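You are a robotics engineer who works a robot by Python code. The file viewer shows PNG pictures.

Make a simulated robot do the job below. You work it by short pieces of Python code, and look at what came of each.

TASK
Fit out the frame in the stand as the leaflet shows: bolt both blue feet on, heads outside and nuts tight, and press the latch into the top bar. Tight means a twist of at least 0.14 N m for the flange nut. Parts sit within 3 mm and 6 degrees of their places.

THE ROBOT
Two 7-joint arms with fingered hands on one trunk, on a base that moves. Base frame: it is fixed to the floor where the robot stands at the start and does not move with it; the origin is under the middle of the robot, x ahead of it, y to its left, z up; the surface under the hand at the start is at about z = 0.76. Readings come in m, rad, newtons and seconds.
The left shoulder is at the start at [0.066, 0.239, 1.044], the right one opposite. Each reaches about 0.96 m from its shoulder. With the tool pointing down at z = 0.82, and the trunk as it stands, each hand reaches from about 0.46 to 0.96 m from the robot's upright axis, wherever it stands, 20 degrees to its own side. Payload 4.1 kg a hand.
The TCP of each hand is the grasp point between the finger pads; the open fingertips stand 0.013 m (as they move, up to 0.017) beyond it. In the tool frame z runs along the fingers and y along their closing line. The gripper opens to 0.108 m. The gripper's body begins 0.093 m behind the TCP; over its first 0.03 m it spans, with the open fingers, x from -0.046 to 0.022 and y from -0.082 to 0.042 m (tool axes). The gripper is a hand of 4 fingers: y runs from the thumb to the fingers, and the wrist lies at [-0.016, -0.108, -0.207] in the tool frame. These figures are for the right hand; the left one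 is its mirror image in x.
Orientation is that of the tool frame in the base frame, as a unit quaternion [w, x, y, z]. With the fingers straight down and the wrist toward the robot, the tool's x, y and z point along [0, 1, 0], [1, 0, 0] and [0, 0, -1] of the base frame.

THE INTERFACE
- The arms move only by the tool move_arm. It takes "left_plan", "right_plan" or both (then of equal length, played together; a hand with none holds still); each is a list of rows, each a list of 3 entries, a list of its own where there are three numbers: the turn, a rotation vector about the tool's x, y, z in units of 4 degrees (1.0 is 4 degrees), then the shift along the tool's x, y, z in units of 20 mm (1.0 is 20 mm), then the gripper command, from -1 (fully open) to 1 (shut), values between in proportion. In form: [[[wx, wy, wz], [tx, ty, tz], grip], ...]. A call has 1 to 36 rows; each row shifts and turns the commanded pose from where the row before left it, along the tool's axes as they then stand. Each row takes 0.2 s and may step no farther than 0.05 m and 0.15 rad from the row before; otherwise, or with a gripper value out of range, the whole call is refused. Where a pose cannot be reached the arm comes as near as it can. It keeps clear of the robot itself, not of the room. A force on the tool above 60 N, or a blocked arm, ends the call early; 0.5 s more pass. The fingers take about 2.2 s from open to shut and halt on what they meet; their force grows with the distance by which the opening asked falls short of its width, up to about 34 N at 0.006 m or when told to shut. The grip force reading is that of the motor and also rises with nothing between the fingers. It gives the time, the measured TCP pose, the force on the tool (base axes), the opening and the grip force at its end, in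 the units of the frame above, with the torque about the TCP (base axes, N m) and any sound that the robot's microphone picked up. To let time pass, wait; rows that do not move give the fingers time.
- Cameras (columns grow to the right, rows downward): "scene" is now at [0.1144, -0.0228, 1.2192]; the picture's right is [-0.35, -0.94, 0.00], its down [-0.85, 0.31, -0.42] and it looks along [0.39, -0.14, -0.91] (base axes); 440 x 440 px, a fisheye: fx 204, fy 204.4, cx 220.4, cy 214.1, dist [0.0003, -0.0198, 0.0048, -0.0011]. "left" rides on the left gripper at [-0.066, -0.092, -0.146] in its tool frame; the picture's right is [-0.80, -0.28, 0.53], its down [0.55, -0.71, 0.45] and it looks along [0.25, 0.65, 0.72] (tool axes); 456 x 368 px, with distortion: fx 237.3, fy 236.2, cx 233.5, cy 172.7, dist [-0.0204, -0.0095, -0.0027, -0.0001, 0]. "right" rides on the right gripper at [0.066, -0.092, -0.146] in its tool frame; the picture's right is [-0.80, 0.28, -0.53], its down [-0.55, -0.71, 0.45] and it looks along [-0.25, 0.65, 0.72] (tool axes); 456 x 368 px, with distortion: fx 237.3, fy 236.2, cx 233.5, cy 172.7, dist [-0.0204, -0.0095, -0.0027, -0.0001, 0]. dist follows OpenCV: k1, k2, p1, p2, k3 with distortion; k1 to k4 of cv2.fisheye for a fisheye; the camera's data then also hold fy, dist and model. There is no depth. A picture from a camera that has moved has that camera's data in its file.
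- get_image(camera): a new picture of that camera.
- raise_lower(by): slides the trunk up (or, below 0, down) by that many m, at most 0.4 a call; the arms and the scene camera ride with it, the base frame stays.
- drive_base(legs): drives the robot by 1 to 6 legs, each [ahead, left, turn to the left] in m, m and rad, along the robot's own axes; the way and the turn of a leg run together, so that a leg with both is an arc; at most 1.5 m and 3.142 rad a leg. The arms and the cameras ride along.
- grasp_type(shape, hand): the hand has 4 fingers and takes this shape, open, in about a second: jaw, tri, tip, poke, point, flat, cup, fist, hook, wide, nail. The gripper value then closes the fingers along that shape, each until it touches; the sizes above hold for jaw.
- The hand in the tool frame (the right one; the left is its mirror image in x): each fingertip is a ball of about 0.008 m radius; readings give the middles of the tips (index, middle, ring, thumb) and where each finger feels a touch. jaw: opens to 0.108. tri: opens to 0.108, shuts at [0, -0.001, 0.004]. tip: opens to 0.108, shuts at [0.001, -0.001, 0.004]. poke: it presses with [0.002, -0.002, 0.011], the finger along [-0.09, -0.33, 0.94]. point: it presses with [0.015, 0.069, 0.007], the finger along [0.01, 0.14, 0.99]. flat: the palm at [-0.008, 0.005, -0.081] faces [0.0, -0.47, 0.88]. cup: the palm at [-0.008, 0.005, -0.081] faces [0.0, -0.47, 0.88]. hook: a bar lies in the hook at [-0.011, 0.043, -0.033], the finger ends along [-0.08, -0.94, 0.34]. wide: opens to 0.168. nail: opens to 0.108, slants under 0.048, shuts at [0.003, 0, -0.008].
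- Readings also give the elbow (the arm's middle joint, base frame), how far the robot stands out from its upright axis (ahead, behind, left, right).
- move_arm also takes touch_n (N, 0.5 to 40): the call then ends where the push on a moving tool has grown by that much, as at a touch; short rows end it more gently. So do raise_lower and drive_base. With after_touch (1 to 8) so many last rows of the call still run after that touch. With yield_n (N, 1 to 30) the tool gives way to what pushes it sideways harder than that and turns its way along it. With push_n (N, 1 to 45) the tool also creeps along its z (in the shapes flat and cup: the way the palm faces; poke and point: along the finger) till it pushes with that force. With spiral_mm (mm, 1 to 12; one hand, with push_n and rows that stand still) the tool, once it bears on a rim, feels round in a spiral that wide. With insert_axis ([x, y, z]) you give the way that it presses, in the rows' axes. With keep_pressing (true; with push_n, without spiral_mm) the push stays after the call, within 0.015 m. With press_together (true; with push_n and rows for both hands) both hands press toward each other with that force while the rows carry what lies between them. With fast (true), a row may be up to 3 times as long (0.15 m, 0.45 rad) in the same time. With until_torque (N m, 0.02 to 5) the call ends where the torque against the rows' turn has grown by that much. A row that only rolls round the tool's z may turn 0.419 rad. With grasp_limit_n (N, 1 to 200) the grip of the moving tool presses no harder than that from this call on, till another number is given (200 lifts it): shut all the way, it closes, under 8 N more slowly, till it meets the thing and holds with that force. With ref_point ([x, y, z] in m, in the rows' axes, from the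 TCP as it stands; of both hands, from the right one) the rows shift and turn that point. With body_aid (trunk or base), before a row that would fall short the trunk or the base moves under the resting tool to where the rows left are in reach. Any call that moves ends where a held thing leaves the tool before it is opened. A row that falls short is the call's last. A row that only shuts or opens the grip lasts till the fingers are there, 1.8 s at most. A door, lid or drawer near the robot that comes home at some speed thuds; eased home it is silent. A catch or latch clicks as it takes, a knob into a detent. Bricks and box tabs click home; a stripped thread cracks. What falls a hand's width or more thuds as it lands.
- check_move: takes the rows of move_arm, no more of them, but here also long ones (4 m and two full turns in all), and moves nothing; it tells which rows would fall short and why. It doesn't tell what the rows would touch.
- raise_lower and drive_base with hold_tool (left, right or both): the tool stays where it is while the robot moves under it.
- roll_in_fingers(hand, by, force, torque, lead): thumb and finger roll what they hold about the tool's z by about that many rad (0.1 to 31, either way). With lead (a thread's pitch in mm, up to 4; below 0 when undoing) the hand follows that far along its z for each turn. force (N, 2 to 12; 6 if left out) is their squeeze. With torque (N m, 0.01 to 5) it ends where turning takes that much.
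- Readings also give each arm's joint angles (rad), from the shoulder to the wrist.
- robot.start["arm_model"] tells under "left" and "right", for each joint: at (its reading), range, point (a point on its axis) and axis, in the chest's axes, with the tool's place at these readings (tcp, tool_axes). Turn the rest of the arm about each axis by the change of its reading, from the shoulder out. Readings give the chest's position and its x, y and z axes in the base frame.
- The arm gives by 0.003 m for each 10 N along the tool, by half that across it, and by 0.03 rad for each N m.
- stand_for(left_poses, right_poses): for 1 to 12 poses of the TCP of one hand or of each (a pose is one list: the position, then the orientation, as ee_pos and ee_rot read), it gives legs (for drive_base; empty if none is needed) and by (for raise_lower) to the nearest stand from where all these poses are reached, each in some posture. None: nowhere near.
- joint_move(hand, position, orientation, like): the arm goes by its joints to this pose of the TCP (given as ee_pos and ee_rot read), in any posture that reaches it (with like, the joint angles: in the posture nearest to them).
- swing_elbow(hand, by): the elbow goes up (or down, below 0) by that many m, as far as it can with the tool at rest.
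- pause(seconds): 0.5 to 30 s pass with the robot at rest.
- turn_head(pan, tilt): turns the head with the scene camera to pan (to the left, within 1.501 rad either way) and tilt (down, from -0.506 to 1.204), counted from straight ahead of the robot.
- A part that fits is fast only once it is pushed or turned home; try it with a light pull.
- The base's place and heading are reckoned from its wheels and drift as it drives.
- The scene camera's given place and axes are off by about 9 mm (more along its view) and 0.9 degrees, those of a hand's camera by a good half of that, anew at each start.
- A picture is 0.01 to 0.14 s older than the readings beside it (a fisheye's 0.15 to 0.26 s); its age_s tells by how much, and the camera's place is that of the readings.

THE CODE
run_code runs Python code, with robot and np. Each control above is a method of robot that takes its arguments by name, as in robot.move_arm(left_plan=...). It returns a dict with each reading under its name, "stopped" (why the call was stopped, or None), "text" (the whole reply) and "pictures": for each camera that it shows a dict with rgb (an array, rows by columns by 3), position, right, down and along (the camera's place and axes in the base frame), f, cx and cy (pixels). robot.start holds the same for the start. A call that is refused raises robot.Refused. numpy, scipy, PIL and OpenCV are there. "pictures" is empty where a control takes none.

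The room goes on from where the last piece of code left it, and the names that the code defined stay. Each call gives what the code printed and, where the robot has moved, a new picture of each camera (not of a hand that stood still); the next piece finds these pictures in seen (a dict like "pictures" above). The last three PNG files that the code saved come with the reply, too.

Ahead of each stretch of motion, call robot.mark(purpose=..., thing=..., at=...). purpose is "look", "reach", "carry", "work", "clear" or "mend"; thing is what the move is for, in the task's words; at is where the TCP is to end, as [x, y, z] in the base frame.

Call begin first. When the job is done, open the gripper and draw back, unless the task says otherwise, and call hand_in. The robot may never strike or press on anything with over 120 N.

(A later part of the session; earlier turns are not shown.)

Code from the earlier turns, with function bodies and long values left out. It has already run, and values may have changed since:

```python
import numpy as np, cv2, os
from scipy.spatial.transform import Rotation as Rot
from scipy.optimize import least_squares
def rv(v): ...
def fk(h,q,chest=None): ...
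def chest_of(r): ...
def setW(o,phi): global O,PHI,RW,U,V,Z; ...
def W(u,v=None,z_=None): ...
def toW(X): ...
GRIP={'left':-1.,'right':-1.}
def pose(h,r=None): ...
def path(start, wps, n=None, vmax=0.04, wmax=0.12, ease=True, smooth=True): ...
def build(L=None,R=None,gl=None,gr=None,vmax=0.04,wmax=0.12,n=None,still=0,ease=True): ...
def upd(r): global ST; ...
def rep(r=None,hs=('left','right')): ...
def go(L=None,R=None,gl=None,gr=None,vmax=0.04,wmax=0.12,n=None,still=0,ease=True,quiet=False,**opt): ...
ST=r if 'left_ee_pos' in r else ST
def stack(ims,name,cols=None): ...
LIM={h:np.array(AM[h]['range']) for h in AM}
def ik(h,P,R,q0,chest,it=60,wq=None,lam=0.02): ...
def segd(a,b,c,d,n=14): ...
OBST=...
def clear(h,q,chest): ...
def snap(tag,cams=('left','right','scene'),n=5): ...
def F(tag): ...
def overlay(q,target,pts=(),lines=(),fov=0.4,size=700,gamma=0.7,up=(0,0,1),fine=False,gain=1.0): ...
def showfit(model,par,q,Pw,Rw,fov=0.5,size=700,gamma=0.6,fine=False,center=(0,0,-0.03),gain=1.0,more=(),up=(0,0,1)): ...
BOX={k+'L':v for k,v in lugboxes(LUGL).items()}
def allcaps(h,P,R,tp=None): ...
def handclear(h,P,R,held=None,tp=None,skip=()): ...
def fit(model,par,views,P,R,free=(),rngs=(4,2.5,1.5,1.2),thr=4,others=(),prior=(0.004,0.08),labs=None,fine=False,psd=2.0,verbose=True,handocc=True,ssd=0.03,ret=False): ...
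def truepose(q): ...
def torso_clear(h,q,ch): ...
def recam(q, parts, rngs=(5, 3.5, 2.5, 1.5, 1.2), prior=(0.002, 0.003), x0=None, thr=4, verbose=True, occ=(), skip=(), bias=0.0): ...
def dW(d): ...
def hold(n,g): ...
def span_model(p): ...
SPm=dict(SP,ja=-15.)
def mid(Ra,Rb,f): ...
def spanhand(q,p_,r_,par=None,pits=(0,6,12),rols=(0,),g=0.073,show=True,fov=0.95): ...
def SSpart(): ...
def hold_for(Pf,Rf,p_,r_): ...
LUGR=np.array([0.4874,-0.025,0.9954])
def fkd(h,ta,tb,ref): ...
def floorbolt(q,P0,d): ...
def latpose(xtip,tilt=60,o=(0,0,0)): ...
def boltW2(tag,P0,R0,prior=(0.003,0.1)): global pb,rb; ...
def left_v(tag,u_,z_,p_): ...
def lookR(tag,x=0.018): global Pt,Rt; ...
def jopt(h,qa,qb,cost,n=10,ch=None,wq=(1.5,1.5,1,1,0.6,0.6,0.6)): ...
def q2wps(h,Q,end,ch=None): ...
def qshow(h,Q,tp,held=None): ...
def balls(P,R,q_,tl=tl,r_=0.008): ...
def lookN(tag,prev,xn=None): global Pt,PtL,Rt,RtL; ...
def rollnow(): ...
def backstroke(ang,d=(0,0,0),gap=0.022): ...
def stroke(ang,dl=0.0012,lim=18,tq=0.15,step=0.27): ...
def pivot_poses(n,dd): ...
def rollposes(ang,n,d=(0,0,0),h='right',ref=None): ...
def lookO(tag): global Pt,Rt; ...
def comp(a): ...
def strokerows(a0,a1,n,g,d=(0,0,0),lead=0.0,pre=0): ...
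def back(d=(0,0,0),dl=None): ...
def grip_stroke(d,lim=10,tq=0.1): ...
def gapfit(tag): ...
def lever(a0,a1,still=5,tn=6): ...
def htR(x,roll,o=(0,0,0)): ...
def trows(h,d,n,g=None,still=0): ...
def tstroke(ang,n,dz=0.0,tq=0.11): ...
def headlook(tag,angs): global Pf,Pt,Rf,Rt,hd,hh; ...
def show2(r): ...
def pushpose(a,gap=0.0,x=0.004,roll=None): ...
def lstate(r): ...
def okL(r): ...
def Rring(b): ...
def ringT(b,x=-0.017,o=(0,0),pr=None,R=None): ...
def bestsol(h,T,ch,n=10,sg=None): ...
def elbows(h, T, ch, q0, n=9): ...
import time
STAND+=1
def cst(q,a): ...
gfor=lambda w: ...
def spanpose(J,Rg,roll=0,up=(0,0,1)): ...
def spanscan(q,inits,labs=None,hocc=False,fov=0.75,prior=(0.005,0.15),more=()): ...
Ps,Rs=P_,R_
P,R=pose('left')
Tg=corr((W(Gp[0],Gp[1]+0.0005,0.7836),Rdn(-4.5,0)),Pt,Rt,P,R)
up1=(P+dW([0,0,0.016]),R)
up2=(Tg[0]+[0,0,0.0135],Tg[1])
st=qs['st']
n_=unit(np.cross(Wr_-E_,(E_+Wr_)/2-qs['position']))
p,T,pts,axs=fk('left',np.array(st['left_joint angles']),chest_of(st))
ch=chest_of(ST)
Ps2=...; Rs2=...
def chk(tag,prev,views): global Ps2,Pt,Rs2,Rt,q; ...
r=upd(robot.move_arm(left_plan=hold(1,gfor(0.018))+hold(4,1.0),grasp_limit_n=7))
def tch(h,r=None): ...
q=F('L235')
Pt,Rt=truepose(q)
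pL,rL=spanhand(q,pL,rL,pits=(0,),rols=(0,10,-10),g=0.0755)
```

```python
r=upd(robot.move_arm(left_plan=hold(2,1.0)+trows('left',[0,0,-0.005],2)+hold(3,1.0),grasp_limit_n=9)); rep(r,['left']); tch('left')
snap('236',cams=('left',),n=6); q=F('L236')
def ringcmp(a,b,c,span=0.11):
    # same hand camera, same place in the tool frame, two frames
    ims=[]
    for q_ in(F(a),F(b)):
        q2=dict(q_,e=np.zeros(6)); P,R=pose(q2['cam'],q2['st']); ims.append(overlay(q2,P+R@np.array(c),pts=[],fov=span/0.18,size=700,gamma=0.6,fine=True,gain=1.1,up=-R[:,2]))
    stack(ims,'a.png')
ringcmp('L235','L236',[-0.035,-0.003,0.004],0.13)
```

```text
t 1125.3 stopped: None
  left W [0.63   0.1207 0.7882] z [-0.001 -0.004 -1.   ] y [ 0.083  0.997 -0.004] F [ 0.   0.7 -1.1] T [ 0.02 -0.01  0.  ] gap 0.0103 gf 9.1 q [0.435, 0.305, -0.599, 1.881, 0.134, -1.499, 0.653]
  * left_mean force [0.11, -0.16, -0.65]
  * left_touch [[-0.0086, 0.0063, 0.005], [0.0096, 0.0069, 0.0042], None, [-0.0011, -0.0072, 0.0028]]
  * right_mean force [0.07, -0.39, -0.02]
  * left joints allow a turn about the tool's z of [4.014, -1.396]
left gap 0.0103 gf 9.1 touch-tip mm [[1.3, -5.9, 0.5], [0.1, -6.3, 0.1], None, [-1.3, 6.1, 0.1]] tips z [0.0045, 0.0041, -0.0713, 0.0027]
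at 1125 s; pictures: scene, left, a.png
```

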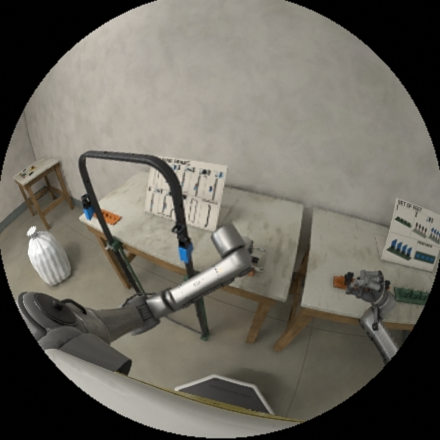

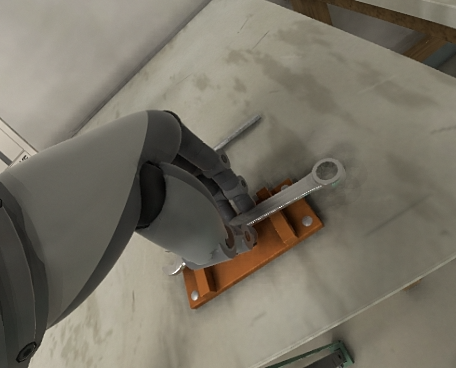

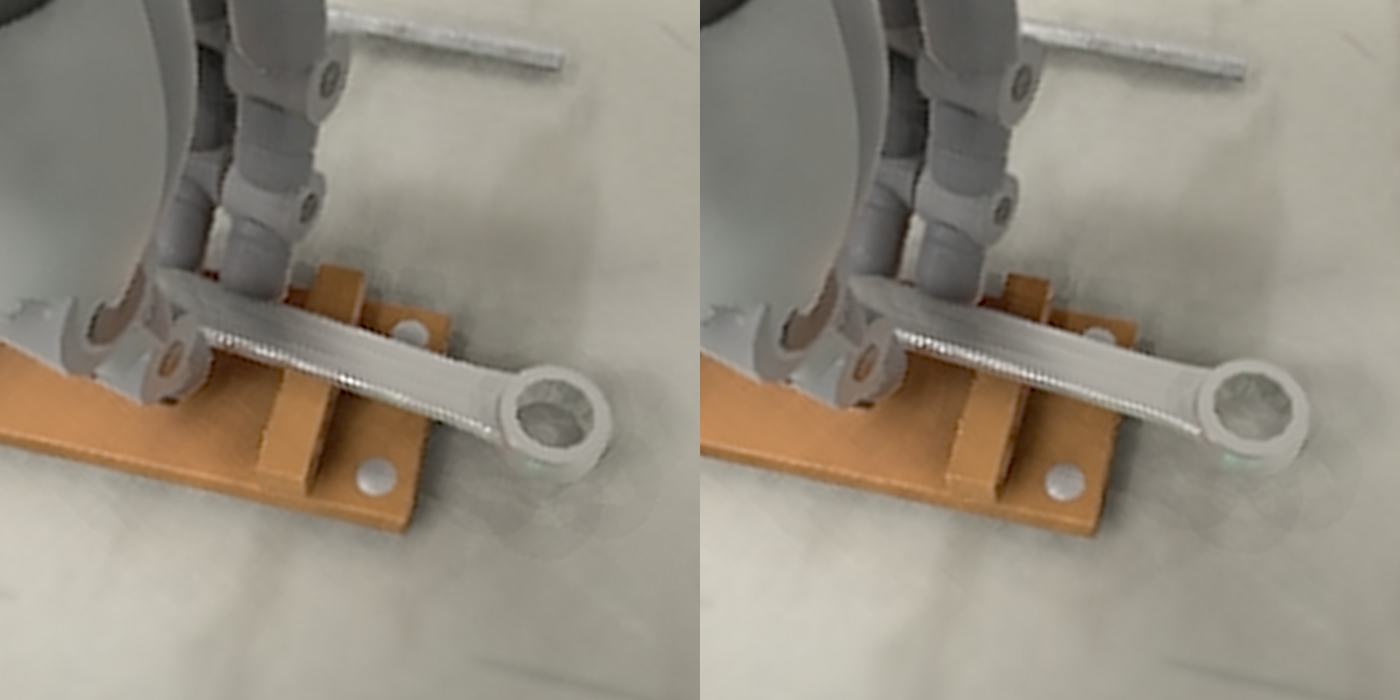

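```python
def spanin(q,p_,r_,g=0.0755,par=None,pr=(0.001,0.12),rngs=(4,2.5,1.8,1.2),show=True,fov=0.95,tries=((0,0),)):
    # in-hand pose; the grip point stays near its place
    par=par or SPm; Pt,Rt=truepose(q); c=p_+r_@[0,0,-g]
    def mod(pp):
        X,T,lab,sol=span_model(pp); return X+[0,0,g],T,lab,[([(a,b+g*1000) for a,b in s[0]],)+tuple(s[1:]) for s in sol]
    res=[]
    for pit,rol in tries:
        r1=r_@rv([0,np.radians(pit),0])@rv([0,0,np.radians(rol)])
        P_,R_,_,ob=fit(mod,par,[(q,None)],Pt+Rt@c,Rt@r1,fine=True,verbose=False,prior=pr,rngs=rngs,ssd=0.002,thr=3); res.append((float(np.sum(ob[0][3])),P_,R_))
    sc,P_,R_=max(res,key=lambda x:x[0]); P_=P_+R_@[0,0,g]; p2_,r2_=Rt.T@(P_-Pt),Rt.T@R_
    print(q['tag'],'score',round(sc),'grip',((p2_+r2_@[0,0,-g])*1000).round(1),'ring',((p2_+r2_@[0,0,-0.151])*1000).round(1),'axis',r2_[:,2].round(3),'normal',r2_[:,0].round(3))
    if show: stack([showfit(span_model,par,q,P_,R_,fov=fov,size=900,fine=True,center=(0,0,-0.1),gain=1.3,up=-Rt[:,2])],'a.png')
    return p2_,r2_
r0=np.array([[0,0,1],[0,1,0],[-1,0,0.]]); r0=rv([0,0,0.085])@r0; p0=np.array([0,-0.0005,0.0038])+r0@[0,0,0.0755]
pL,rL=spanin(F('L235'),p0,r0,show=False,pr=(0.0003,0.1))
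pL,rL=spanin(F('L236'),pL,rL,show=False,pr=(0.0003,0.1))
time.sleep(3); snap('237',cams=('left',),n=6)
pL,rL=spanin(F('L237'),pL,rL,pr=(0.0003,0.1)); tch('left',F('L237')['st'])
```

```text
L235 score 85 grip [-0.2 -0.3  3.5] ring [-75.6  -5.5   3.9] axis [ 0.998  0.069 -0.005] normal [-0.006  0.009 -1.   ]
L236 score 87 grip [-0.4 -0.2  3.5] ring [-75.7  -4.6   2.3] axis [0.998 0.058 0.016] normal [ 0.016 -0.    -1.   ]
L237 score 90 grip [-0.4 -0.1  3.7] ring [-75.8  -4.7   2.7] axis [0.998 0.06  0.013] normal [ 0.013  0.002 -1.   ]
left gap 0.0103 gf 9.1 touch-tip mm [[1.3, -5.9, 0.5], [0.1, -6.3, 0.1], None, [-1.3, 6.1, 0.1]] tips z [0.0045, 0.0041, -0.0713, 0.0027]
at 1128 s; pictures: a.png
```

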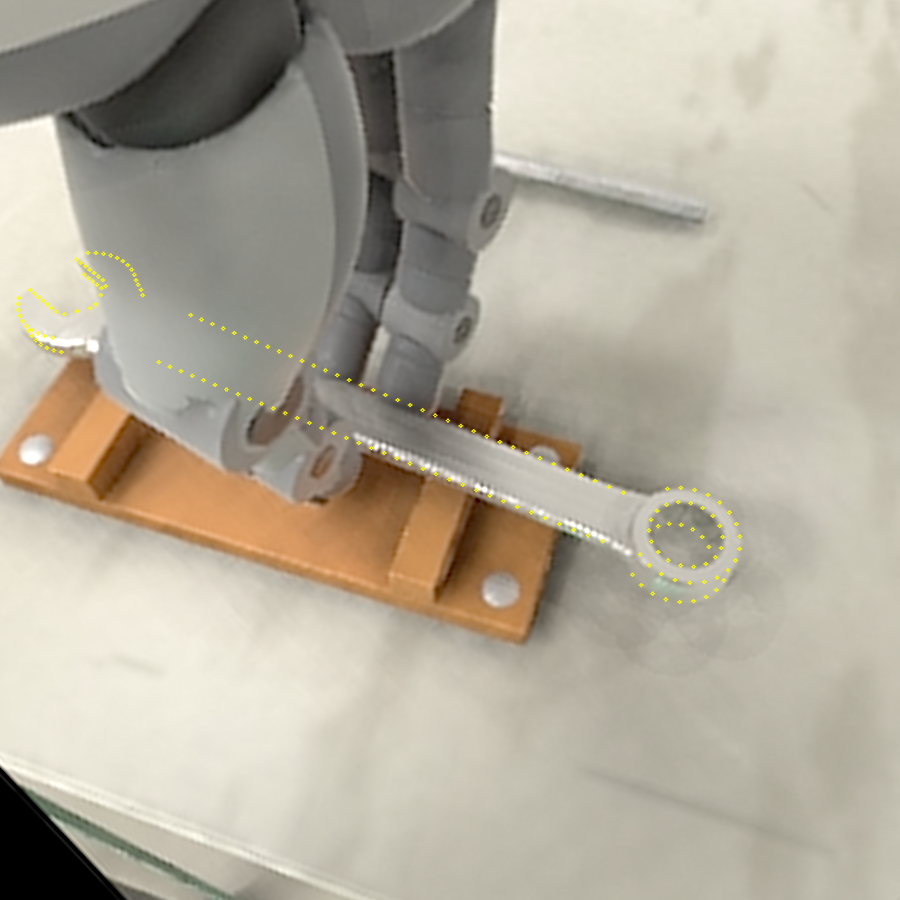

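```python
def armcaps(h,q,ch):
    p,T,pts,axs=fk(h,q,ch); S,E,Wr=pts[1],pts[3],pts[5]; sg=SG6[h]; o=axs[5]*sg
    return [('up',S,E,0.06),('fa',E,E+0.3*(Wr-E),0.045),('fb',E+0.3*(Wr-E),Wr+0.065*o,0.035),('j6',Wr-0.025*o,Wr+0.06*o,0.04),('wr',Wr,p+T@[0,-0.03,-0.11],0.05)]
SG6={'left':1,'right':1}
# which way does the right forearm bend? check against a scene picture
ims=[]
for tag,h in(('S222','right'),('S222','left'),('S229','left'),('S223','right')):
    qs=F(tag); st=qs['st']; c=armcaps(h,np.array(st[h+'_joint angles']),chest_of(st)); ln=[np.array([a,b]) for _,a,b,_ in c]
    q2=dict(qs,stand=STAND,e=np.zeros(6)); ims.append(overlay(q2,(c[2][1]+c[2][2])/2,pts=[],lines=ln,fov=1.0,size=600,gamma=0.7))
stack(ims,'a.png',2)
```

```text
at 1128 s; pictures: a.png
```

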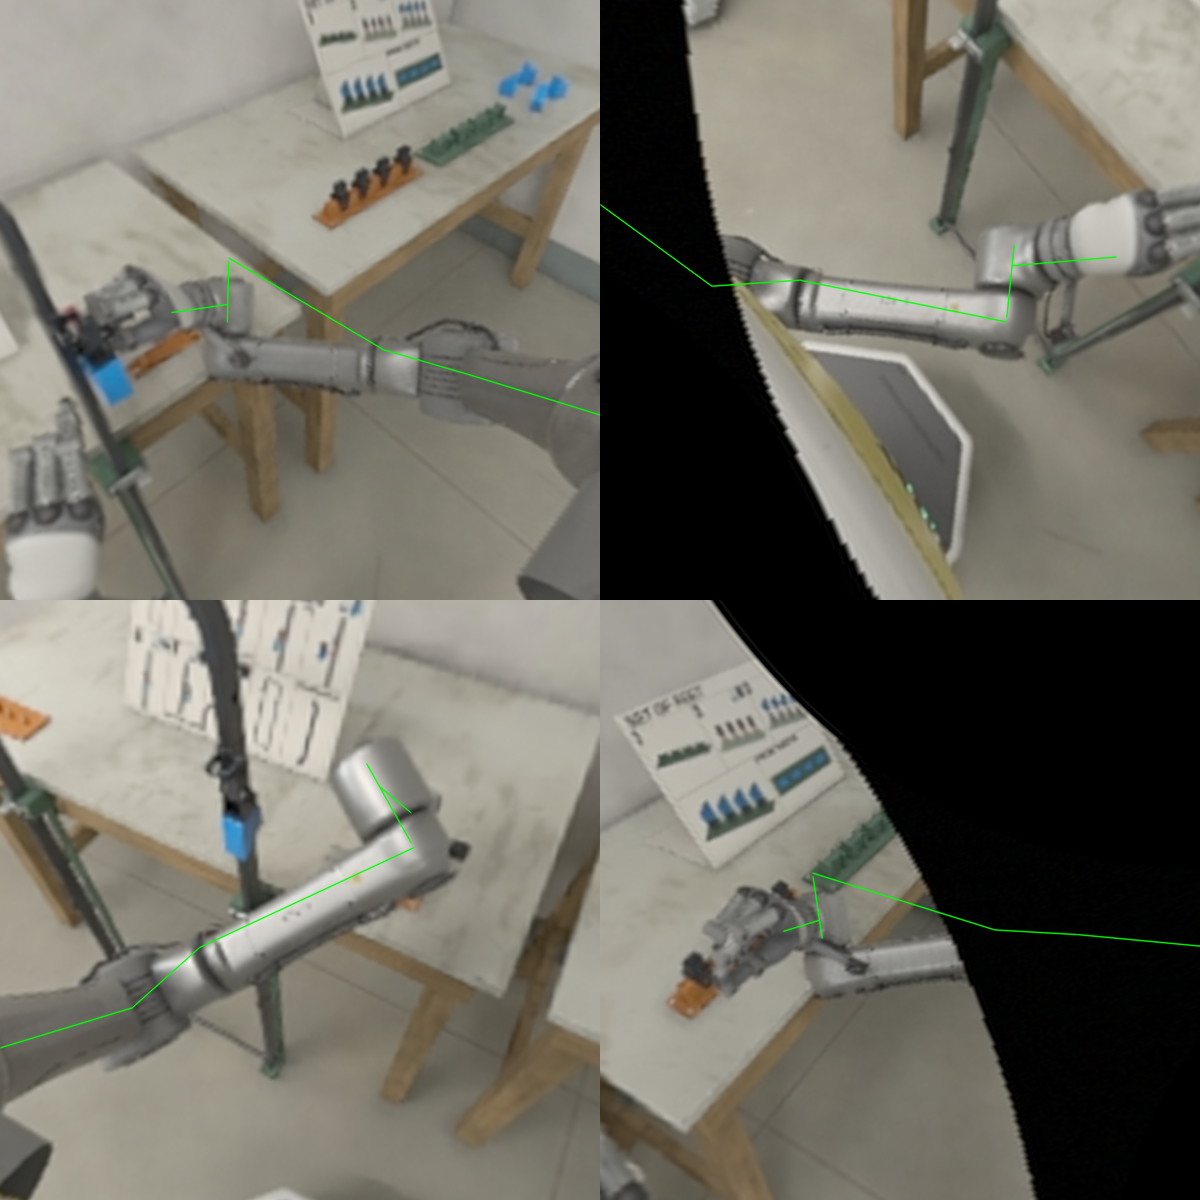

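```python
SG6['right']=-1
def armcaps(h,q,ch):
    p,T,pts,axs=fk(h,q,ch); S,E,Wr=pts[1],pts[3],pts[5]; o=axs[5]*SG6[h]
    return [('up',S,E,0.06),('fa',E,E+0.3*(Wr-E),0.045),('fb',E+0.3*(Wr-E)+0.008*o,Wr+0.072*o,0.038),('j6',Wr-0.015*o,Wr+0.07*o,0.042),('wr',Wr,p+T@[0,-0.03,-0.11],0.05)]
def clear(h,q,chest):
    out={}; cs=armcaps(h,q,chest)
    for nm,a,b,r_ in cs:
        a,b=toW(a),toW(b)
        for k,(c,d,r2) in OBST.items(): out[nm+'-'+k]=segd(a,b,np.array(c,float),np.array(d,float))-r_-r2
        A=a+np.linspace(0,1,8)[:,None]*(b-a)
        du=np.maximum(np.maximum(-0.36-A[:,0],A[:,0]-1.9),0); dv=np.maximum(0.04-A[:,1],0); dz=np.maximum(A[:,2]-0.76,0)
        out[nm+'-bench']=np.min(np.sqrt(du**2+dv**2+dz**2))-r_
        du=np.maximum(np.maximum(0.03-A[:,0],A[:,0]-0.46),0); s_=np.clip((A[:,1]-0.255)*0.5+(A[:,2]-0.76)*0.866,0,0.31)
        out[nm+'-leaf']=np.min(np.sqrt(du**2+(A[:,1]-0.255-0.5*s_)**2+(A[:,2]-0.76-0.866*s_)**2))-r_
    k=min(out,key=out.get); return round(float(out[k]),3),k,toW(cs[0][2]).round(2),toW(cs[4][1]).round(2)
def arms_apart(ql,qr,ch):
    o={}
    for n,a,b,r_ in armcaps('left',ql,ch):
        for m,c,d,r2 in armcaps('right',qr,ch): o[n+'-'+m]=segd(a,b,c,d)-r_-r2
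    k=min(o,key=o.get); return round(float(o[k]),3),k
def ringH(b,x=-0.017,o=(0,0),p=None,r=None):
    # left hand pose that puts the ring on the right nut's axis; handle b deg above the horizontal front
    p=pL if p is None else p; r=rL if r is None else r; b=np.radians(b)
    zl=np.array([0,-np.cos(b),np.sin(b)]); xl=np.array([-1.,0,0]); Ro=RW@np.c_[xl,np.cross(zl,xl),zl]
    Pr=W(LUGR+[x,0.0005+o[0],-0.002+o[1]]); return hold_for(Pr+Ro@[0,0,0.151],Ro,p,r)
ch=chest_of(ST); HS=span_model(SPm)[0][::4]@rL.T+pL; tpS=np.array(ST['left_fingertips'])
for b in(25,10,-10,-30):
    T=ringH(b); print(b,toW(T[0]),handclear('left',*T,tp=tpS))
    for q0 in([0.74,1.65,-1.17,1.81,-0.51,1.26,-1.53],[0.74,1.2,-1.17,1.81,2.3,-1.26,1.53]):
        o=[]
        for j2 in(0.6,0.9,1.2,1.5):
            def f(x):
                p,Tm,pts,_=fk('left',x,ch); return np.r_[(p-T[0])*1000,Rot.from_matrix(T[1]@Tm.T).as_rotvec()*300,(x[1]-j2)*20]
            s=least_squares(f,np.array(q0),bounds=(LIM['left'][:,0]+0.05,LIM['left'][:,1]-0.05),max_nfev=40)
            if s.cost<0.5: print('    ',s.x.round(2),clear('left',s.x,ch),round(torso_clear('left',s.x,ch),2))
```

```text
25 [ 0.4667 -0.0933  1.0254] (0.0368, 'th1-tubeR')
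     [ 0.24  0.94  0.06  1.72 -1.07  1.96 -0.78] (0.039, 'wr-top', array([ 0.22, -0.35,  0.97]), array([ 0.26, -0.05,  1.13])) 0.28
     [ 0.23  1.2  -0.19  1.74 -0.89  1.72 -0.96] (0.039, 'wr-top', array([ 0.18, -0.37,  1.05]), array([ 0.26, -0.05,  1.13])) 0.28
     [ 0.38  1.5  -0.63  1.79 -0.65  1.48 -1.21] (0.037, 'j6-top', array([ 0.15, -0.37,  1.16]), array([ 0.26, -0.05,  1.13])) 0.28
     [ 0.21  0.91  0.29  2.06  2.29 -1.96  2.77] (0.039, 'wr-top', array([ 0.22, -0.36,  0.97]), array([ 0.26, -0.05,  1.13])) 0.28
     [ 0.19  1.2   0.08  2.04  2.38 -1.7   2.55] (0.039, 'wr-top', array([ 0.17, -0.38,  1.06]), array([ 0.26, -0.05,  1.13])) 0.28
     [ 0.33  1.5  -0.28  2.03  2.55 -1.46  2.29] (0.031, 'j6-top', array([ 0.15, -0.38,  1.17]), array([ 0.26, -0.05,  1.13])) 0.28
10 [ 0.4667 -0.0993  1.0065] (0.0407, 'f1-footR')
     [ 0.14  0.9   0.15  1.79 -1.19  1.88 -1.02] (0.07, 'wr-lugR', array([ 0.23, -0.38,  0.96]), array([ 0.26, -0.09,  1.12])) 0.27
     [ 0.09  1.2  -0.1   1.81 -0.98  1.58 -1.18] (0.07, 'wr-lugR', array([ 0.18, -0.4 ,  1.05]), array([ 0.26, -0.09,  1.12])) 0.27
     [ 0.17  1.5  -0.44  1.85 -0.74  1.32 -1.42] (0.07, 'j6-top', array([ 0.15, -0.4 ,  1.15]), array([ 0.26, -0.09,  1.12])) 0.27
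     [ 0.11  0.9   0.34  2.16  2.14 -1.86  2.51] (0.07, 'wr-lugR', array([ 0.23, -0.39,  0.96]), array([ 0.26, -0.09,  1.12])) 0.27
     [ 0.05  1.2   0.15  2.14  2.25 -1.56  2.32] (0.07, 'wr-lugR', array([ 0.17, -0.41,  1.05]), array([ 0.26, -0.09,  1.12])) 0.27
     [ 0.12  1.5  -0.11  2.12  2.42 -1.31  2.1 ] (0.07, 'j6-top', array([ 0.15, -0.41,  1.16]), array([ 0.26, -0.09,  1.12])) 0.27
-10 [ 0.4667 -0.0992  0.9801] (0.0306, 'f1-footR')
     [ 0.09  0.65  0.39  1.86 -1.45  1.96 -1.31] (0.075, 'wr-lugR', array([ 0.29, -0.39,  0.89]), array([ 0.26, -0.13,  1.09])) 0.27
     [-0.01  0.9   0.2   1.86 -1.27  1.66 -1.38] (0.075, 'wr-lugR', array([ 0.23, -0.43,  0.95]), array([ 0.26, -0.13,  1.09])) 0.27
     [-0.07  1.2  -0.03  1.88 -1.05  1.34 -1.52] (0.075, 'wr-lugR', array([ 0.18, -0.44,  1.04]), array([ 0.26, -0.13,  1.09])) 0.27
     [-0.04  1.5  -0.34  1.92 -0.77  1.06 -1.75] (0.075, 'wr-lugR', array([ 0.15, -0.44,  1.15]), array([ 0.26, -0.13,  1.09])) 0.27
     [ 0.06  0.63  0.49  2.26  1.88 -1.96  2.24] (0.075, 'wr-lugR', array([ 0.3 , -0.4 ,  0.88]), array([ 0.26, -0.13,  1.09])) 0.27
     [-0.04  0.9   0.34  2.24  1.96 -1.64  2.13] (0.075, 'wr-lugR', array([ 0.23, -0.44,  0.95]), array([ 0.26, -0.13,  1.09])) 0.27
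     [-0.11  1.2   0.19  2.23  2.09 -1.33  2.  ] (0.075, 'wr-lugR', array([ 0.17, -0.46,  1.05]), array([ 0.26, -0.13,  1.09])) 0.27
     [-0.1   1.5  -0.02  2.21  2.29 -1.05  1.8 ] (0.075, 'wr-lugR', array([ 0.15, -0.44,  1.15]), array([ 0.26, -0.13,  1.09])) 0.27
-30 [ 0.4667 -0.0902  0.9554] (0.0172, 'f1-footR')
     [-0.02  0.6   0.41  1.88 -1.5   1.74 -1.7 ] (0.078, 'wr-lugR', array([ 0.31, -0.43,  0.87]), array([ 0.26, -0.15,  1.05])) 0.25
     [-0.13  0.9   0.17  1.88 -1.28  1.38 -1.76] (0.078, 'wr-lugR', array([ 0.23, -0.47,  0.95]), array([ 0.26, -0.15,  1.05])) 0.28
     [-0.18  1.2  -0.07  1.9  -1.03  1.06 -1.92] (0.078, 'wr-lugR', array([ 0.18, -0.47,  1.04]), array([ 0.26, -0.15,  1.05])) 0.28
     [-0.13  1.5  -0.39  1.96 -0.66  0.78 -2.21] (0.078, 'wr-lugR', array([ 0.15, -0.45,  1.14]), array([ 0.26, -0.15,  1.05])) 0.28
     [-0.06  0.6   0.45  2.28  1.73 -1.72  1.82] (0.078, 'wr-lugR', array([ 0.31, -0.45,  0.87]), array([ 0.26, -0.15,  1.05])) 0.25
     [-0.17  0.9   0.29  2.27  1.84 -1.37  1.75] (0.078, 'wr-lugR', array([ 0.23, -0.48,  0.95]), array([ 0.26, -0.15,  1.05])) 0.28
     [-0.22  1.2   0.14  2.26  1.99 -1.05  1.64] (0.078, 'wr-lugR', array([ 0.18, -0.48,  1.05]), array([ 0.26, -0.15,  1.05])) 0.28
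     [-0.19  1.5  -0.06  2.23  2.25 -0.77  1.44] (0.078, 'wr-lugR', array([ 0.15, -0.46,  1.15]), array([ 0.26, -0.15,  1.05])) 0.28
at 1128 s; pictures: none, as the robot has not moved
```

```python
def solj2(h,T,q0,j2,ch=None):
    ch=ch or chest_of(ST)
    def f(x):
        p,Tm,pts,_=fk(h,x,ch); return np.r_[(p-T[0])*1000,Rot.from_matrix(T[1]@Tm.T).as_rotvec()*300,(x[1]-j2)*20]
    s=least_squares(f,np.clip(np.array(q0,float),LIM[h][:,0]+0.06,LIM[h][:,1]-0.06),bounds=(LIM[h][:,0]+0.05,LIM[h][:,1]-0.05),max_nfev=60); return s.x,s.cost
P,R=pose('left'); qnow=np.array(ST['left_joint angles'])
T1=(P+dW([0.01,-0.01,0.045]),R); q1,_=solj2('left',T1,qnow,0.28)
Tend=ringH(15,-0.05,(-0.035,0.002))
def cstL(q,a):
    return np.array([max(0,0.05-clear('left',q,ch)[0])*80,max(0,0.06-torso_clear('left',q,ch))*40,max(0,0.045-handclear('left',a[0],a[1],held=HS,tp=tpS)[0])*120])
QQ=[]
for q0 in([0.1,1.35,-0.3,1.83,-0.85,1.45,-1.3],[0.1,1.35,0,2.13,2.3,-1.45,2.2]):
    qe,c_=solj2('left',Tend,q0,1.3); t0=time.time()
    Q=jopt('left',q1,qe,cstL,n=9); QQ.append(Q); print(c_,time.time()-t0); qshow('left',Q,tpS,HS); print('rows',path(T1,q2wps('left',Q,Tend),None,0.04,0.12))
```

```text
8.615606365773862e-21 20.848639965057373
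[ 0.48  0.28 -0.57  1.96  0.15 -1.64  0.65] [0.64  0.111 0.833] [-0. -0. -1.] (0.0501, 'th1-sstand') 0.069 fb-lugR 0.197 (0.2246, 'cam-f1')
[ 0.42  0.39 -0.51  1.95  0.03 -1.27  0.44] [0.571 0.168 0.86 ] [-0.11  0.32 -0.94] (0.0069, 'wrist-lugR') 0.01 wr-lugR 0.221 (0.2937, 'cam-th1')
[ 0.36  0.51 -0.45  1.93 -0.08 -0.91  0.23] [0.504 0.204 0.909] [-0.24  0.62 -0.75] (-0.0431, 'wrist-tubeR') -0.047 wr-lugR 0.247 (0.3684, 'cam-th1')
[ 0.3   0.62 -0.39  1.91 -0.2  -0.55  0.03] [0.454 0.213 0.97 ] [-0.33  0.84 -0.43] (-0.0428, 'wrist-sleeveR') -0.058 j6-lugR 0.272 (0.446, 'cam-th1')
[ 0.25  0.73 -0.33  1.9  -0.31 -0.18 -0.18] [0.432 0.198 1.03 ] [-0.28  0.96 -0.06] (-0.0093, 'wrist-postR') -0.01 wr-postR 0.298 (0.466, 'palm-f1')
[ 0.19  0.85 -0.27  1.88 -0.43  0.18 -0.39] [0.435 0.162 1.073] [-0.07  0.96  0.26] (0.0018, 'palm-postR') 0.002 wr-postR 0.322 (0.465, 'palm-f1')
[ 0.13  0.96 -0.21  1.86 -0.54  0.54 -0.6 ] [0.454 0.107 1.087] [0.27 0.85 0.44] (-0.0309, 'palm-postR') 0.002 wr-postR 0.344 (0.4614, 'f2-f1')
[ 0.07  1.07 -0.15  1.84 -0.66  0.9  -0.81] [0.471 0.038 1.073] [0.64 0.64 0.42] (-0.012, 'f0-sleeveR') 0.026 wr-postR 0.364 (0.4535, 'f2-f1')
[ 0.02  1.19 -0.09  1.83 -0.77  1.27 -1.02] [ 0.467 -0.044  1.042] [0.91 0.35 0.24] (-0.0093, 'f1-tubeR') 0.064 wr-lugR 0.315 (0.4625, 'f3-f1')
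[-0.04  1.3  -0.03  1.81 -0.89  1.63 -1.22] [ 0.434 -0.133  1.015] [ 1.   -0.01  0.  ] (0.027, 'held-tubeR') 0.085 wr-top 0.267 (0.5086, 'f1-f1')
rows 36
1.1627531060266398e-26 20.306584119796753
[ 0.48  0.28 -0.57  1.96  0.15 -1.64  0.65] [0.64  0.111 0.833] [-0. -0. -1.] (0.0501, 'th1-sstand') 0.069 fb-lugR 0.197 (0.2246, 'cam-f1')
[ 0.44  0.39 -0.48  1.99  0.4  -1.63  0.83] [0.602 0.097 0.819] [ 0.21 -0.13 -0.97] (0.009, 'wrist-lugR') 0.011 wr-lugR 0.225 (0.2859, 'cam-f1')
[ 0.39  0.5  -0.38  2.    0.65 -1.62  1.01] [0.566 0.078 0.815] [ 0.41 -0.22 -0.88] (-0.0435, 'wrist-postR') -0.044 wr-postR 0.251 (0.3507, 'cam-f1')
[ 0.34  0.61 -0.29  2.02  0.9  -1.61  1.19] [0.532 0.053 0.821] [ 0.6  -0.27 -0.75] (-0.0352, 'wrist-postR') -0.049 j6-lugR 0.277 (0.4128, 'cam-f1')
[ 0.28  0.72 -0.19  2.04  1.15 -1.6   1.38] [0.502 0.024 0.836] [ 0.75 -0.28 -0.6 ] (-0.02, 'th0-postR') -0.022 wr-postR 0.302 (0.4497, 'th1-th1')
[ 0.21  0.84 -0.1   2.05  1.39 -1.6   1.56] [ 0.476 -0.006  0.86 ] [ 0.86 -0.25 -0.45] (-0.0107, 'th0-postR') 0.009 wr-postR 0.325 (0.4659, 'th1-th1')
[ 0.15  0.95 -0.02  2.07  1.64 -1.6   1.74] [ 0.456 -0.038  0.891] [ 0.93 -0.2  -0.3 ] (0.0, 'held-postR') 0.045 wr-postR 0.327 (0.48, 'th1-th1')
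[ 0.07  1.06  0.07  2.08  1.88 -1.6   1.92] [ 0.442 -0.07   0.929] [ 0.98 -0.14 -0.17] (0.0, 'held-postR') 0.077 wr-lugR 0.309 (0.4923, 'th1-th1')
[-0.    1.18  0.16  2.1   2.13 -1.6   2.1 ] [ 0.434 -0.102  0.97 ] [ 1.   -0.07 -0.07] (0.012, 'held-sleeveR') 0.09 wr-top 0.289 (0.5025, 'th1-f1')
[-0.08  1.3   0.25  2.11  2.37 -1.61  2.28] [ 0.434 -0.133  1.015] [ 1.   -0.01  0.  ] (0.027, 'held-tubeR') 0.085 wr-top 0.267 (0.5086, 'f1-f1')
rows 22
at 1128 s; pictures: none, as the robot has not moved
```

```python
R0_,Re=T1[1],Tend[1]
wp=[T1,(W(0.675,0.02,0.85),mid(R0_,Re,0.08)),(W(0.69,-0.09,0.87),mid(R0_,Re,0.25)),(W(0.635,-0.17,0.90),mid(R0_,Re,0.5)),(W(0.53,-0.185,0.95),mid(R0_,Re,0.78)),(W(0.452,-0.165,0.995),mid(R0_,Re,0.96)),Tend]
def trace(h,wp,q0=None,tp=None,held=None,step=2,vmax=0.04,wmax=0.12):
    ch=chest_of(ST); q=np.array(ST[h+'_joint angles']) if q0 is None else q0; n=path(pose(h),wp,None,vmax,wmax); Qs=[]
    for k,(P,R) in enumerate(path(pose(h),wp,n,vmax,wmax)):
        q,e=ik(h,P,R,q,ch,25); Qs.append(q)
        if k%step==0 or k==n-1: print(k,toW(P).round(3),q.round(2),round(e,3),clear(h,q,ch)[:2],handclear(h,P,R,held=held,tp=tp),round(torso_clear(h,q,ch),2))
    return Qs
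Qs=trace('left',wp,tp=tpS,held=HS)
print(robot.check_move(**build(L=wp))['text'])
```

```text
0 [0.634 0.117 0.805] [ 0.45  0.3  -0.59  1.91  0.14 -1.55  0.66] 0.0 (0.064, 'wr-lugR') (0.0216, 'th1-sstand') 0.2
2 [0.655 0.072 0.84 ] [ 0.45  0.25 -0.59  2.06  0.14 -1.76  0.73] 0.0 (0.083, 'j6-lugR') (0.0567, 'f3-sstand') 0.18
4 [0.677 0.003 0.853] [ 0.39  0.16 -0.61  2.21  0.1  -1.99  0.85] 0.0 (0.109, 'wr-lugR') (0.0795, 'f3-bench') 0.14
6 [ 0.686 -0.061  0.865] [ 0.57  0.53 -0.88  2.44  0.58 -1.99  1.61] 0.0 (0.101, 'fa-lugR') (0.1026, 'wrist-lugR') 0.18
8 [ 0.678 -0.107  0.877] [ 0.55  0.56 -0.78  2.44  0.83 -1.99  1.8 ] 0.033 (0.101, 'wr-lugR') (0.0916, 'palm-footR') 0.19
10 [ 0.656 -0.139  0.888] [ 0.48  0.61 -0.61  2.44  1.08 -1.99  1.91] 0.053 (0.059, 'wr-lugR') (0.0682, 'palm-footR') 0.18
12 [ 0.634 -0.17   0.901] [ 0.38  0.65 -0.42  2.44  1.32 -1.99  2.01] 0.066 (0.017, 'wr-lugR') (0.0655, 'palm-footR') 0.17
14 [ 0.597 -0.175  0.918] [ 0.27  0.71 -0.16  2.44  1.56 -2.01  2.09] 0.055 (-0.003, 'wr-lugR') (0.0586, 'wrist-tubeR') 0.18
16 [ 0.559 -0.181  0.936] [ 0.16  0.93 -0.04  2.44  1.8  -1.81  2.16] 0.037 (0.027, 'wr-lugR') (0.047, 'cam-tubeR') 0.18
18 [ 0.521 -0.183  0.955] [-0.02  1.26  0.04  2.48  2.   -1.48  2.19] 0.0 (0.073, 'wr-lugR') (0.0491, 'cam-tubeR') 0.17
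20 [ 0.478 -0.172  0.98 ] [-0.13  1.31  0.19  2.33  2.21 -1.5   2.18] 0.0 (0.096, 'wr-lugR') (0.0398, 'held-footR') 0.21
22 [ 0.441 -0.146  1.007] [-0.13  1.35  0.24  2.16  2.37 -1.55  2.22] 0.0 (0.096, 'wr-top') (0.0326, 'held-footR') 0.25
23 [ 0.434 -0.133  1.015] [-0.09  1.35  0.22  2.11  2.4  -1.57  2.24] 0.0 (0.085, 'wr-top') (0.027, 'held-tubeR') 0.27
left hand would fall short: row 10, 11, 12, 13, 14, 16 (row 10: joint 3, 4, 7 at its end (1 is at the shoulder); short by 0.023 m and 0.122 rad; another posture of the arm reaches the last pose; with body_aid the robot looks for a place from which the rows are in reach)
left fingertips at the last pose, as now bent (base frame): [[0.816, 0.764, 1.0], [0.819, 0.746, 1.005], [0.747, 0.722, 1.026], [0.815, 0.762, 1.027]]
at 1130 s; pictures: scene
```

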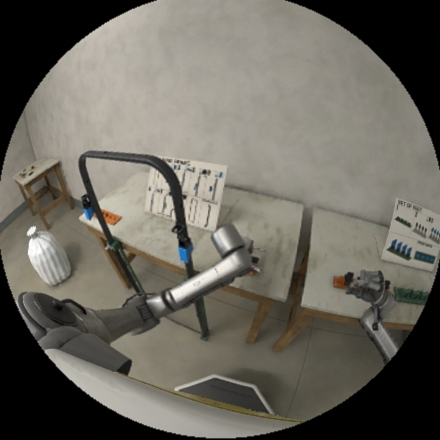

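```python
BOX['top']=(np.array([-0.005,-0.008,1.15]),np.array([0.47,0.025,1.228]))
BOX['top']=(np.array([0.0,-0.008,1.19]),np.array([0.465,0.025,1.228]))
def spheres(h,q,ch,hs):
    p,T,pts,axs=fk(h,q,ch); S,E,Wr=pts[1],pts[3],pts[5]; o=axs[5]*SG6[h]; X=[];Rr=[]
    for a,b,r_,n in((S+0.5*(E-S),E,0.06,3),(E,E+0.3*(Wr-E),0.045,3),(E+0.3*(Wr-E)+0.008*o,Wr+0.072*o,0.038,8),(Wr-0.015*o,Wr+0.07*o,0.042,3)):
        X.append(a+np.linspace(0,1,n)[:,None]*(b-a)); Rr+= [r_]*n
    X.append(hs[0]@T.T+p); return np.vstack(X),np.r_[Rr,hs[1]],p,T,Wr
def handsph(h,tp=None,held=None):
    c,nm=allcaps(h,np.zeros(3),np.eye(3),tp); X=[];Rr=[]
    for a,b,r_ in c:
        n=max(2,int(np.linalg.norm(b-a)/max(0.012,r_*0.7))+1); X.append(a+np.linspace(0,1,n)[:,None]*(b-a)); Rr+=[r_]*n
    if held is not None: X.append(held); Rr+=[0.004]*len(held)
    return np.vstack(X),np.array(Rr)
def boxes(skip=()):
    ks=[k for k in BOX if k not in skip]; return np.array([BOX[k][0] for k in ks]),np.array([BOX[k][1] for k in ks]),ks
def sdist(X,Rr,lo,hi):
    Xw=toW(X)[:,None]; d=np.maximum(lo-Xw,Xw-hi); return np.linalg.norm(np.maximum(d,0),axis=2)+np.minimum(d.max(2),0)-Rr[:,None]
def jopt2(h,Q0,hs,mg=0.035,other=None,skip=(),wq=(1.5,1.5,1,1,0.6,0.6,0.6),lim=0.12,ch=None,nfev=40,mo=0.03,free_end=None):
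    ch=ch or chest_of(ST); Q0=np.array(Q0,float); n=len(Q0)-1; wq=np.array(wq); lo,hi,_=boxes(skip); c,C=ch; ta,tb=c+C@[0,0,0.05],c+C@[0,0,-0.6]; hd=c+C@[0.06,0,0.2]
    def node(q,m):
        X,Rr,p,T,_=spheres(h,q,ch,hs); d=sdist(X,Rr,lo,hi).min(1); t=np.clip((X-ta)@(tb-ta)/((tb-ta)@(tb-ta)),0,1)
        dt=np.minimum(np.linalg.norm(X-ta-t[:,None]*(tb-ta),axis=1)-0.17,np.linalg.norm(X-hd,axis=1)-0.12)[3:]-Rr[3:]
        o=[np.maximum(0,m-d)*50,np.maximum(0,0.04-dt)*30]
        if other is not None: o.append(np.maximum(0,min(m,mo)-(np.linalg.norm(X[:,None]-other[0],axis=2)-Rr[:,None]-other[1]).min(1))*50)
        return np.concatenate(o),p
    ms=[mg*min(1,0.35+0.35*min(k,n-k)) for k in range(n+1)]; cache={}
    def nd(k,q):
        key=(k,q.tobytes())
        if key not in cache: cache[key]=node(q,ms[k])
        return cache[key]
    def f(x):
        Q=np.vstack([Q0[0],x.reshape(-1,7),Q0[-1]]); N=[nd(k,q) for k,q in enumerate(Q)]; Ps=np.array([a[1] for a in N])
        return np.r_[(np.diff(Q,axis=0)*wq).ravel(),np.diff(Ps,axis=0).ravel()*5,np.diff(Q,2,axis=0).ravel()*1.5,np.concatenate([a[0] for a in N[1:-1]])]
    l_,h_=np.tile(LIM[h][:,0]+lim,n-1),np.tile(LIM[h][:,1]-lim,n-1)
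    s=least_squares(f,np.clip(Q0[1:-1].ravel(),l_+1e-3,h_-1e-3),bounds=(l_,h_),max_nfev=nfev)
    return np.vstack([Q0[0],s.x.reshape(-1,7),Q0[-1]]),s.cost
def qshow2(h,Q,hs,other=None,skip=(),ch=None,sub=3):
    ch=ch or chest_of(ST); lo,hi,ks=boxes(skip)
    for k,q in enumerate(Q):
        best=(9,''); ob=9
        for f in (np.linspace(0,1,sub+1)[:-1] if k<len(Q)-1 else [0]):
            X,Rr,p,T,Wr=spheres(h,q+(Q[min(k+1,len(Q)-1)]-q)*f,ch,hs); d=sdist(X,Rr,lo,hi); i,j=np.unravel_index(d.argmin(),d.shape); best=min(best,(round(float(d[i,j]),3),f'{i}-{ks[j]}'))
            if other is not None: ob=min(ob,(np.linalg.norm(X[:,None]-other[0],axis=2)-Rr[:,None]-other[1]).min())
        X,Rr,p,T,Wr=spheres(h,q,ch,hs); print(q.round(2),toW(p).round(3),'z',(RW.T@T[:,2]).round(2),'wrist',toW(Wr).round(2),best,round(float(ob),3) if other is not None else '')
def resample(Qs,n):
    Qs=np.array(Qs); s=np.r_[0,np.cumsum(np.linalg.norm(np.diff(Qs,axis=0),axis=1)+1e-6)]; return np.array([[np.interp(x,s,Qs[:,k]) for k in range(7)] for x in np.linspace(0,s[-1],n+1)])
hsL=handsph('left',tpS,np.array([pL+rL@[0,y,z_] for y,z_ in((0,0),(0.012,0.005),(-0.012,0.005),(0,-0.025),(0,-0.05),(0,-0.1),(0,-0.125),(0,-0.158),(0.008,-0.151),(-0.008,-0.151))]))
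t0=time.time()
Qa,ca=jopt2('left',resample([q1]+Qs[2:-1]+[QQ[1][-1]],12),hsL); print(ca,time.time()-t0); qshow2('left',Qa,hsL)
Qb,cb=jopt2('left',resample([q1,[0.2,0.1,-0.7,2.35,0,-1.4,0.5],[-0.3,0.3,-0.8,2.38,-0.1,-0.3,0],[-0.5,0.8,-0.5,2.38,-0.4,0.9,-0.6],QQ[0][-1]],12),hsL); print(cb); qshow2('left',Qb,hsL)
```

```text
1.5054504763276992 3.195943832397461
[ 0.48  0.28 -0.57  1.96  0.15 -1.64  0.65] [0.64  0.111 0.833] z [-0. -0. -1.] wrist [0.61 0.01 1.04] (0.05, '46-sstand') 
[ 0.47  0.31 -0.59  2.09  0.26 -1.78  0.81] [0.651 0.065 0.844] z [ 0.08 -0.11 -0.99] wrist [ 0.61 -0.02  1.06] (0.059, '33-sstand') 
[ 0.47  0.37 -0.62  2.2   0.41 -1.86  0.98] [0.661 0.025 0.851] z [ 0.16 -0.2  -0.97] wrist [ 0.61 -0.04  1.07] (0.068, '53-lugR') 
[ 0.48  0.45 -0.64  2.29  0.59 -1.89  1.16] [ 0.668 -0.013  0.856] z [ 0.23 -0.3  -0.93] wrist [ 0.6  -0.05  1.08] (0.062, '53-lugR') 
[ 0.48  0.52 -0.64  2.35  0.81 -1.89  1.33] [ 0.672 -0.05   0.86 ] z [ 0.31 -0.42 -0.85] wrist [ 0.59 -0.06  1.08] (0.054, '53-lugR') 
[ 0.47  0.57 -0.59  2.38  1.05 -1.88  1.47] [ 0.673 -0.088  0.868] z [ 0.38 -0.56 -0.74] wrist [ 0.58 -0.06  1.08] (0.042, '54-lugR') 
[ 0.46  0.6  -0.51  2.39  1.32 -1.88  1.56] [ 0.674 -0.124  0.886] z [ 0.44 -0.69 -0.58] wrist [ 0.56 -0.06  1.08] (0.032, '54-tubeR') 
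[ 0.44  0.61 -0.39  2.39  1.61 -1.88  1.61] [ 0.674 -0.155  0.923] z [ 0.46 -0.79 -0.4 ] wrist [ 0.54 -0.05  1.09] (-0.002, '54-tubeR') 
[ 0.13  0.83 -0.06  2.39  1.86 -1.83  1.66] [ 0.567 -0.191  0.922] z [ 0.69 -0.7  -0.2 ] wrist [ 0.4  -0.1   1.06] (0.028, '53-tubeR') 
[ 0.06  1.    0.07  2.39  1.94 -1.7   1.84] [ 0.527 -0.17   0.951] z [ 0.85 -0.49 -0.2 ] wrist [ 0.35 -0.11  1.09] (0.036, '52-postR') 
[ 0.01  1.14  0.14  2.34  2.05 -1.59  2.  ] [ 0.5   -0.152  0.975] z [ 0.94 -0.31 -0.15] wrist [ 0.31 -0.12  1.11] (0.025, '62-footR') 
[-0.04  1.24  0.2   2.25  2.21 -1.58  2.14] [ 0.47  -0.144  0.995] z [ 0.98 -0.17 -0.08] wrist [ 0.27 -0.12  1.12] (0.022, '63-footR') 
[-0.08  1.3   0.25  2.11  2.37 -1.61  2.28] [ 0.434 -0.133  1.015] z [ 1.   -0.01  0.  ] wrist [ 0.23 -0.11  1.12] (0.029, '64-tubeR') 
0.6999200465753243
[ 0.48  0.28 -0.57  1.96  0.15 -1.64  0.65] [0.64  0.111 0.833] z [-0. -0. -1.] wrist [0.61 0.01 1.04] (0.05, '46-sstand') 
[ 0.36  0.36 -0.64  2.07  0.04 -1.34  0.5 ] [0.642 0.106 0.84 ] z [-0.02  0.26 -0.97] wrist [ 0.6  -0.04  1.02] (0.039, '54-footR') 
[ 0.25  0.44 -0.69  2.15 -0.07 -1.05  0.34] [0.645 0.091 0.852] z [-0.02  0.5  -0.87] wrist [ 0.58 -0.09  0.99] (0.035, '54-footR') 
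[ 0.15  0.53 -0.72  2.2  -0.18 -0.74  0.19] [0.646 0.068 0.867] z [ 0.01  0.69 -0.72] wrist [ 0.56 -0.12  0.97] (0.033, '53-footR') 
[ 0.06  0.62 -0.73  2.21 -0.28 -0.44  0.04] [0.647 0.041 0.884] z [ 0.07  0.84 -0.53] wrist [ 0.53 -0.15  0.95] (0.033, '53-footR') 
[-0.01  0.72 -0.7   2.2  -0.36 -0.13 -0.11] [0.64  0.014 0.9  ] z [ 0.17  0.93 -0.33] wrist [ 0.5  -0.17  0.93] (0.033, '53-footR') 
[-0.06  0.82 -0.65  2.16 -0.43  0.17 -0.26] [ 0.626 -0.012  0.917] z [ 0.3   0.95 -0.12] wrist [ 0.46 -0.18  0.93] (0.036, '53-footR') 
[-0.09  0.91 -0.57  2.12 -0.49  0.48 -0.41] [ 0.61  -0.041  0.933] z [0.46 0.89 0.05] wrist [ 0.42 -0.17  0.93] (0.036, '41-footR') 
[-0.11  1.   -0.49  2.07 -0.55  0.77 -0.55] [ 0.59  -0.074  0.949] z [0.63 0.75 0.18] wrist [ 0.38 -0.17  0.95] (0.035, '41-footR') 
[-0.11  1.08 -0.39  2.02 -0.61  1.04 -0.71] [ 0.564 -0.106  0.964] z [0.79 0.55 0.25] wrist [ 0.34 -0.16  0.97] (0.038, '64-footR') 
[-0.11  1.16 -0.29  1.97 -0.69  1.28 -0.87] [ 0.533 -0.136  0.978] z [0.91 0.32 0.25] wrist [ 0.3  -0.14  1.01] (0.023, '62-footR') 
[-0.09  1.23 -0.17  1.9  -0.78  1.48 -1.04] [ 0.489 -0.147  0.992] z [0.98 0.12 0.16] wrist [ 0.26 -0.13  1.06] (0.016, '62-footR') 
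[-0.04  1.3  -0.03  1.81 -0.89  1.63 -1.22] [ 0.434 -0.133  1.015] z [ 1.   -0.01  0.  ] wrist [ 0.23 -0.11  1.12] (0.029, '64-tubeR')
at 1130 s; pictures: none, as the robot has not moved
```

```python
Tm=ringH(15,-0.048,(-0.045,-0.005)); Tpre=ringH(15,-0.05,(0,0))
qm,_=solj2('left',Tm,Qb[-1],1.3); Q0=Qb.copy(); Q0[-1]=qm
Qc,cc=jopt2('left',resample(Q0,16),hsL,mg=0.04); qshow2('left',Qc,hsL)
def q2w(h,Q,first,end,ch=None):
    ch=ch or chest_of(ST); fs=[fk(h,q,ch) for q in Q]; d0=first[0]-fs[0][0]; d1=end[0]-fs[-1][0]; n=len(Q)-1
    o=[(a[0]+d0*(1-k/n)+d1*k/n,a[1]) for k,a in enumerate(fs)]; o[0]=first; o[-1]=end; return o
wp=q2w('left',Qc,T1,Tm)+[Tpre]
kw=build(L=wp,wmax=0.125,vmax=0.035); rows=kw['left_plan']; print(len(rows))
print(robot.check_move(left_plan=rows[:36])['text'])
```

```text
[ 0.48  0.28 -0.57  1.96  0.15 -1.64  0.65] [0.64  0.111 0.833] z [-0. -0. -1.] wrist [0.61 0.01 1.04] (0.05, '46-sstand') 
[ 0.39  0.34 -0.63  2.05  0.06 -1.42  0.53] [0.642 0.106 0.837] z [-0.02  0.19 -0.98] wrist [ 0.6  -0.03  1.02] (0.049, '54-lugR') 
[ 0.3   0.4  -0.67  2.12 -0.03 -1.21  0.42] [0.643 0.096 0.845] z [-0.03  0.38 -0.92] wrist [ 0.59 -0.07  1.  ] (0.041, '54-footR') 
[ 0.22  0.46 -0.71  2.17 -0.12 -0.99  0.3 ] [0.645 0.081 0.854] z [-0.03  0.55 -0.84] wrist [ 0.58 -0.1   0.98] (0.042, '53-footR') 
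[ 0.14  0.53 -0.73  2.2  -0.21 -0.77  0.19] [0.646 0.063 0.865] z [-0.01  0.69 -0.72] wrist [ 0.56 -0.13  0.97] (0.039, '53-footR') 
[ 0.07  0.6  -0.74  2.22 -0.28 -0.54  0.08] [0.647 0.042 0.876] z [ 0.03  0.81 -0.58] wrist [ 0.54 -0.15  0.95] (0.039, '53-footR') 
[ 0.01  0.67 -0.73  2.22 -0.35 -0.3  -0.03] [0.643 0.022 0.888] z [ 0.1   0.89 -0.44] wrist [ 0.52 -0.17  0.94] (0.039, '53-footR') 
[-0.04  0.75 -0.69  2.2  -0.41 -0.07 -0.14] [0.634 0.002 0.899] z [ 0.18  0.94 -0.28] wrist [ 0.49 -0.18  0.93] (0.04, '53-footR') 
[-0.08  0.82 -0.65  2.17 -0.46  0.17 -0.25] [ 0.624 -0.018  0.911] z [ 0.29  0.95 -0.14] wrist [ 0.46 -0.18  0.93] (0.043, '53-footR') 
[-0.11  0.89 -0.59  2.13 -0.5   0.4  -0.35] [ 0.612 -0.041  0.922] z [ 0.41  0.91 -0.01] wrist [ 0.43 -0.18  0.93] (0.041, '41-footR') 
[-0.13  0.96 -0.52  2.1  -0.54  0.63 -0.46] [ 0.598 -0.066  0.933] z [0.55 0.83 0.1 ] wrist [ 0.39 -0.18  0.93] (0.038, '41-footR') 
[-0.15  1.03 -0.45  2.06 -0.58  0.84 -0.57] [ 0.58  -0.09   0.945] z [0.68 0.72 0.18] wrist [ 0.36 -0.17  0.95] (0.04, '41-footR') 
[-0.15  1.09 -0.38  2.02 -0.62  1.05 -0.68] [ 0.558 -0.114  0.956] z [0.79 0.57 0.22] wrist [ 0.33 -0.16  0.97] (0.041, '64-footR') 
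[-0.15  1.15 -0.3   1.98 -0.67  1.23 -0.8 ] [ 0.535 -0.138  0.967] z [0.89 0.4  0.23] wrist [ 0.3  -0.16  0.99] (0.038, '64-footR') 
[-0.14  1.2  -0.22  1.95 -0.73  1.4  -0.93] [ 0.508 -0.155  0.977] z [0.95 0.23 0.19] wrist [ 0.28 -0.15  1.02] (0.031, '62-footR') 
[-0.12  1.25 -0.12  1.89 -0.81  1.52 -1.08] [ 0.473 -0.153  0.991] z [0.99 0.09 0.12] wrist [ 0.25 -0.13  1.07] (0.024, '62-footR') 
[-0.09  1.3  -0.02  1.83 -0.89  1.61 -1.24] [ 0.436 -0.143  1.008] z [ 1.   -0.01  0.  ] wrist [ 0.23 -0.12  1.12] (0.038, '64-tubeR') 
37
every row is in reach
left fingertips at the last pose, as now bent (base frame): [[0.813, 0.785, 0.997], [0.817, 0.766, 1.001], [0.745, 0.742, 1.023], [0.813, 0.782, 1.023]]
at 1132 s; pictures: scene
```

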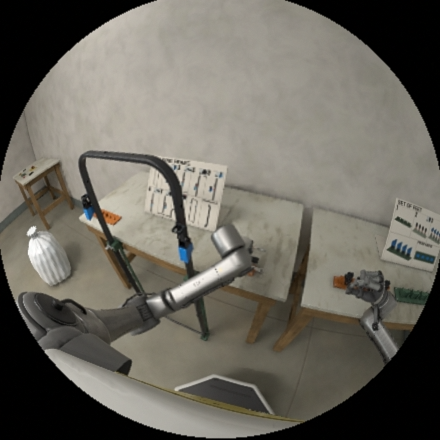

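```python
robot.mark(purpose='carry',thing='spanner',at=Tpre[0].tolist())
go(L=wp[:9],wmax=0.125,vmax=0.03); tch('left'); ch=chest_of(ST); qn=np.array(ST['left_joint angles']); print(clear('left',qn,ch))
ok=(not ST['stopped']) and abs(ST['left_finger_gap']-0.0103)<0.001 and np.abs(qn-Qc[8]).max()<0.45
print(ok,(qn-Qc[8]).round(2))
if ok:
    Qs=trace('left',wp[9:],tp=tpS,held=HS,step=3)
```

```text
t 1136.7 stopped: None
  left W [ 0.6243 -0.0186  0.9104] z [ 0.278  0.951 -0.135] y [ 0.934 -0.235  0.268] F [-0.6  1.3  0. ] T [-0.01  0.01  0.  ] gap 0.009 gf 8.9 q [-0.105, 0.782, -0.597, 2.14, -0.644, 0.206, -0.073]
  * left_touch [[-0.009, 0.0059, 0.0043], [0.009, 0.0069, 0.0042], None, [-0.0006, -0.0059, 0.0025]]
  * left joints allow a turn about the tool's z of [1.571, -1.571]
left gap 0.009 gf 8.9 touch-tip mm [[-0.3, -5.5, 0.5], [-0.5, -6.3, 0.1], None, [-0.8, 7.4, -0.2]] tips z [0.0038, 0.0041, -0.0713, 0.0027]
(0.056, 'wr-lugR', array([ 0.28, -0.47,  0.9 ]), array([ 0.46, -0.19,  0.93]))
False [-0.02 -0.04  0.05 -0.03 -0.19  0.04  0.17]
at 1137 s; pictures: scene, left
```

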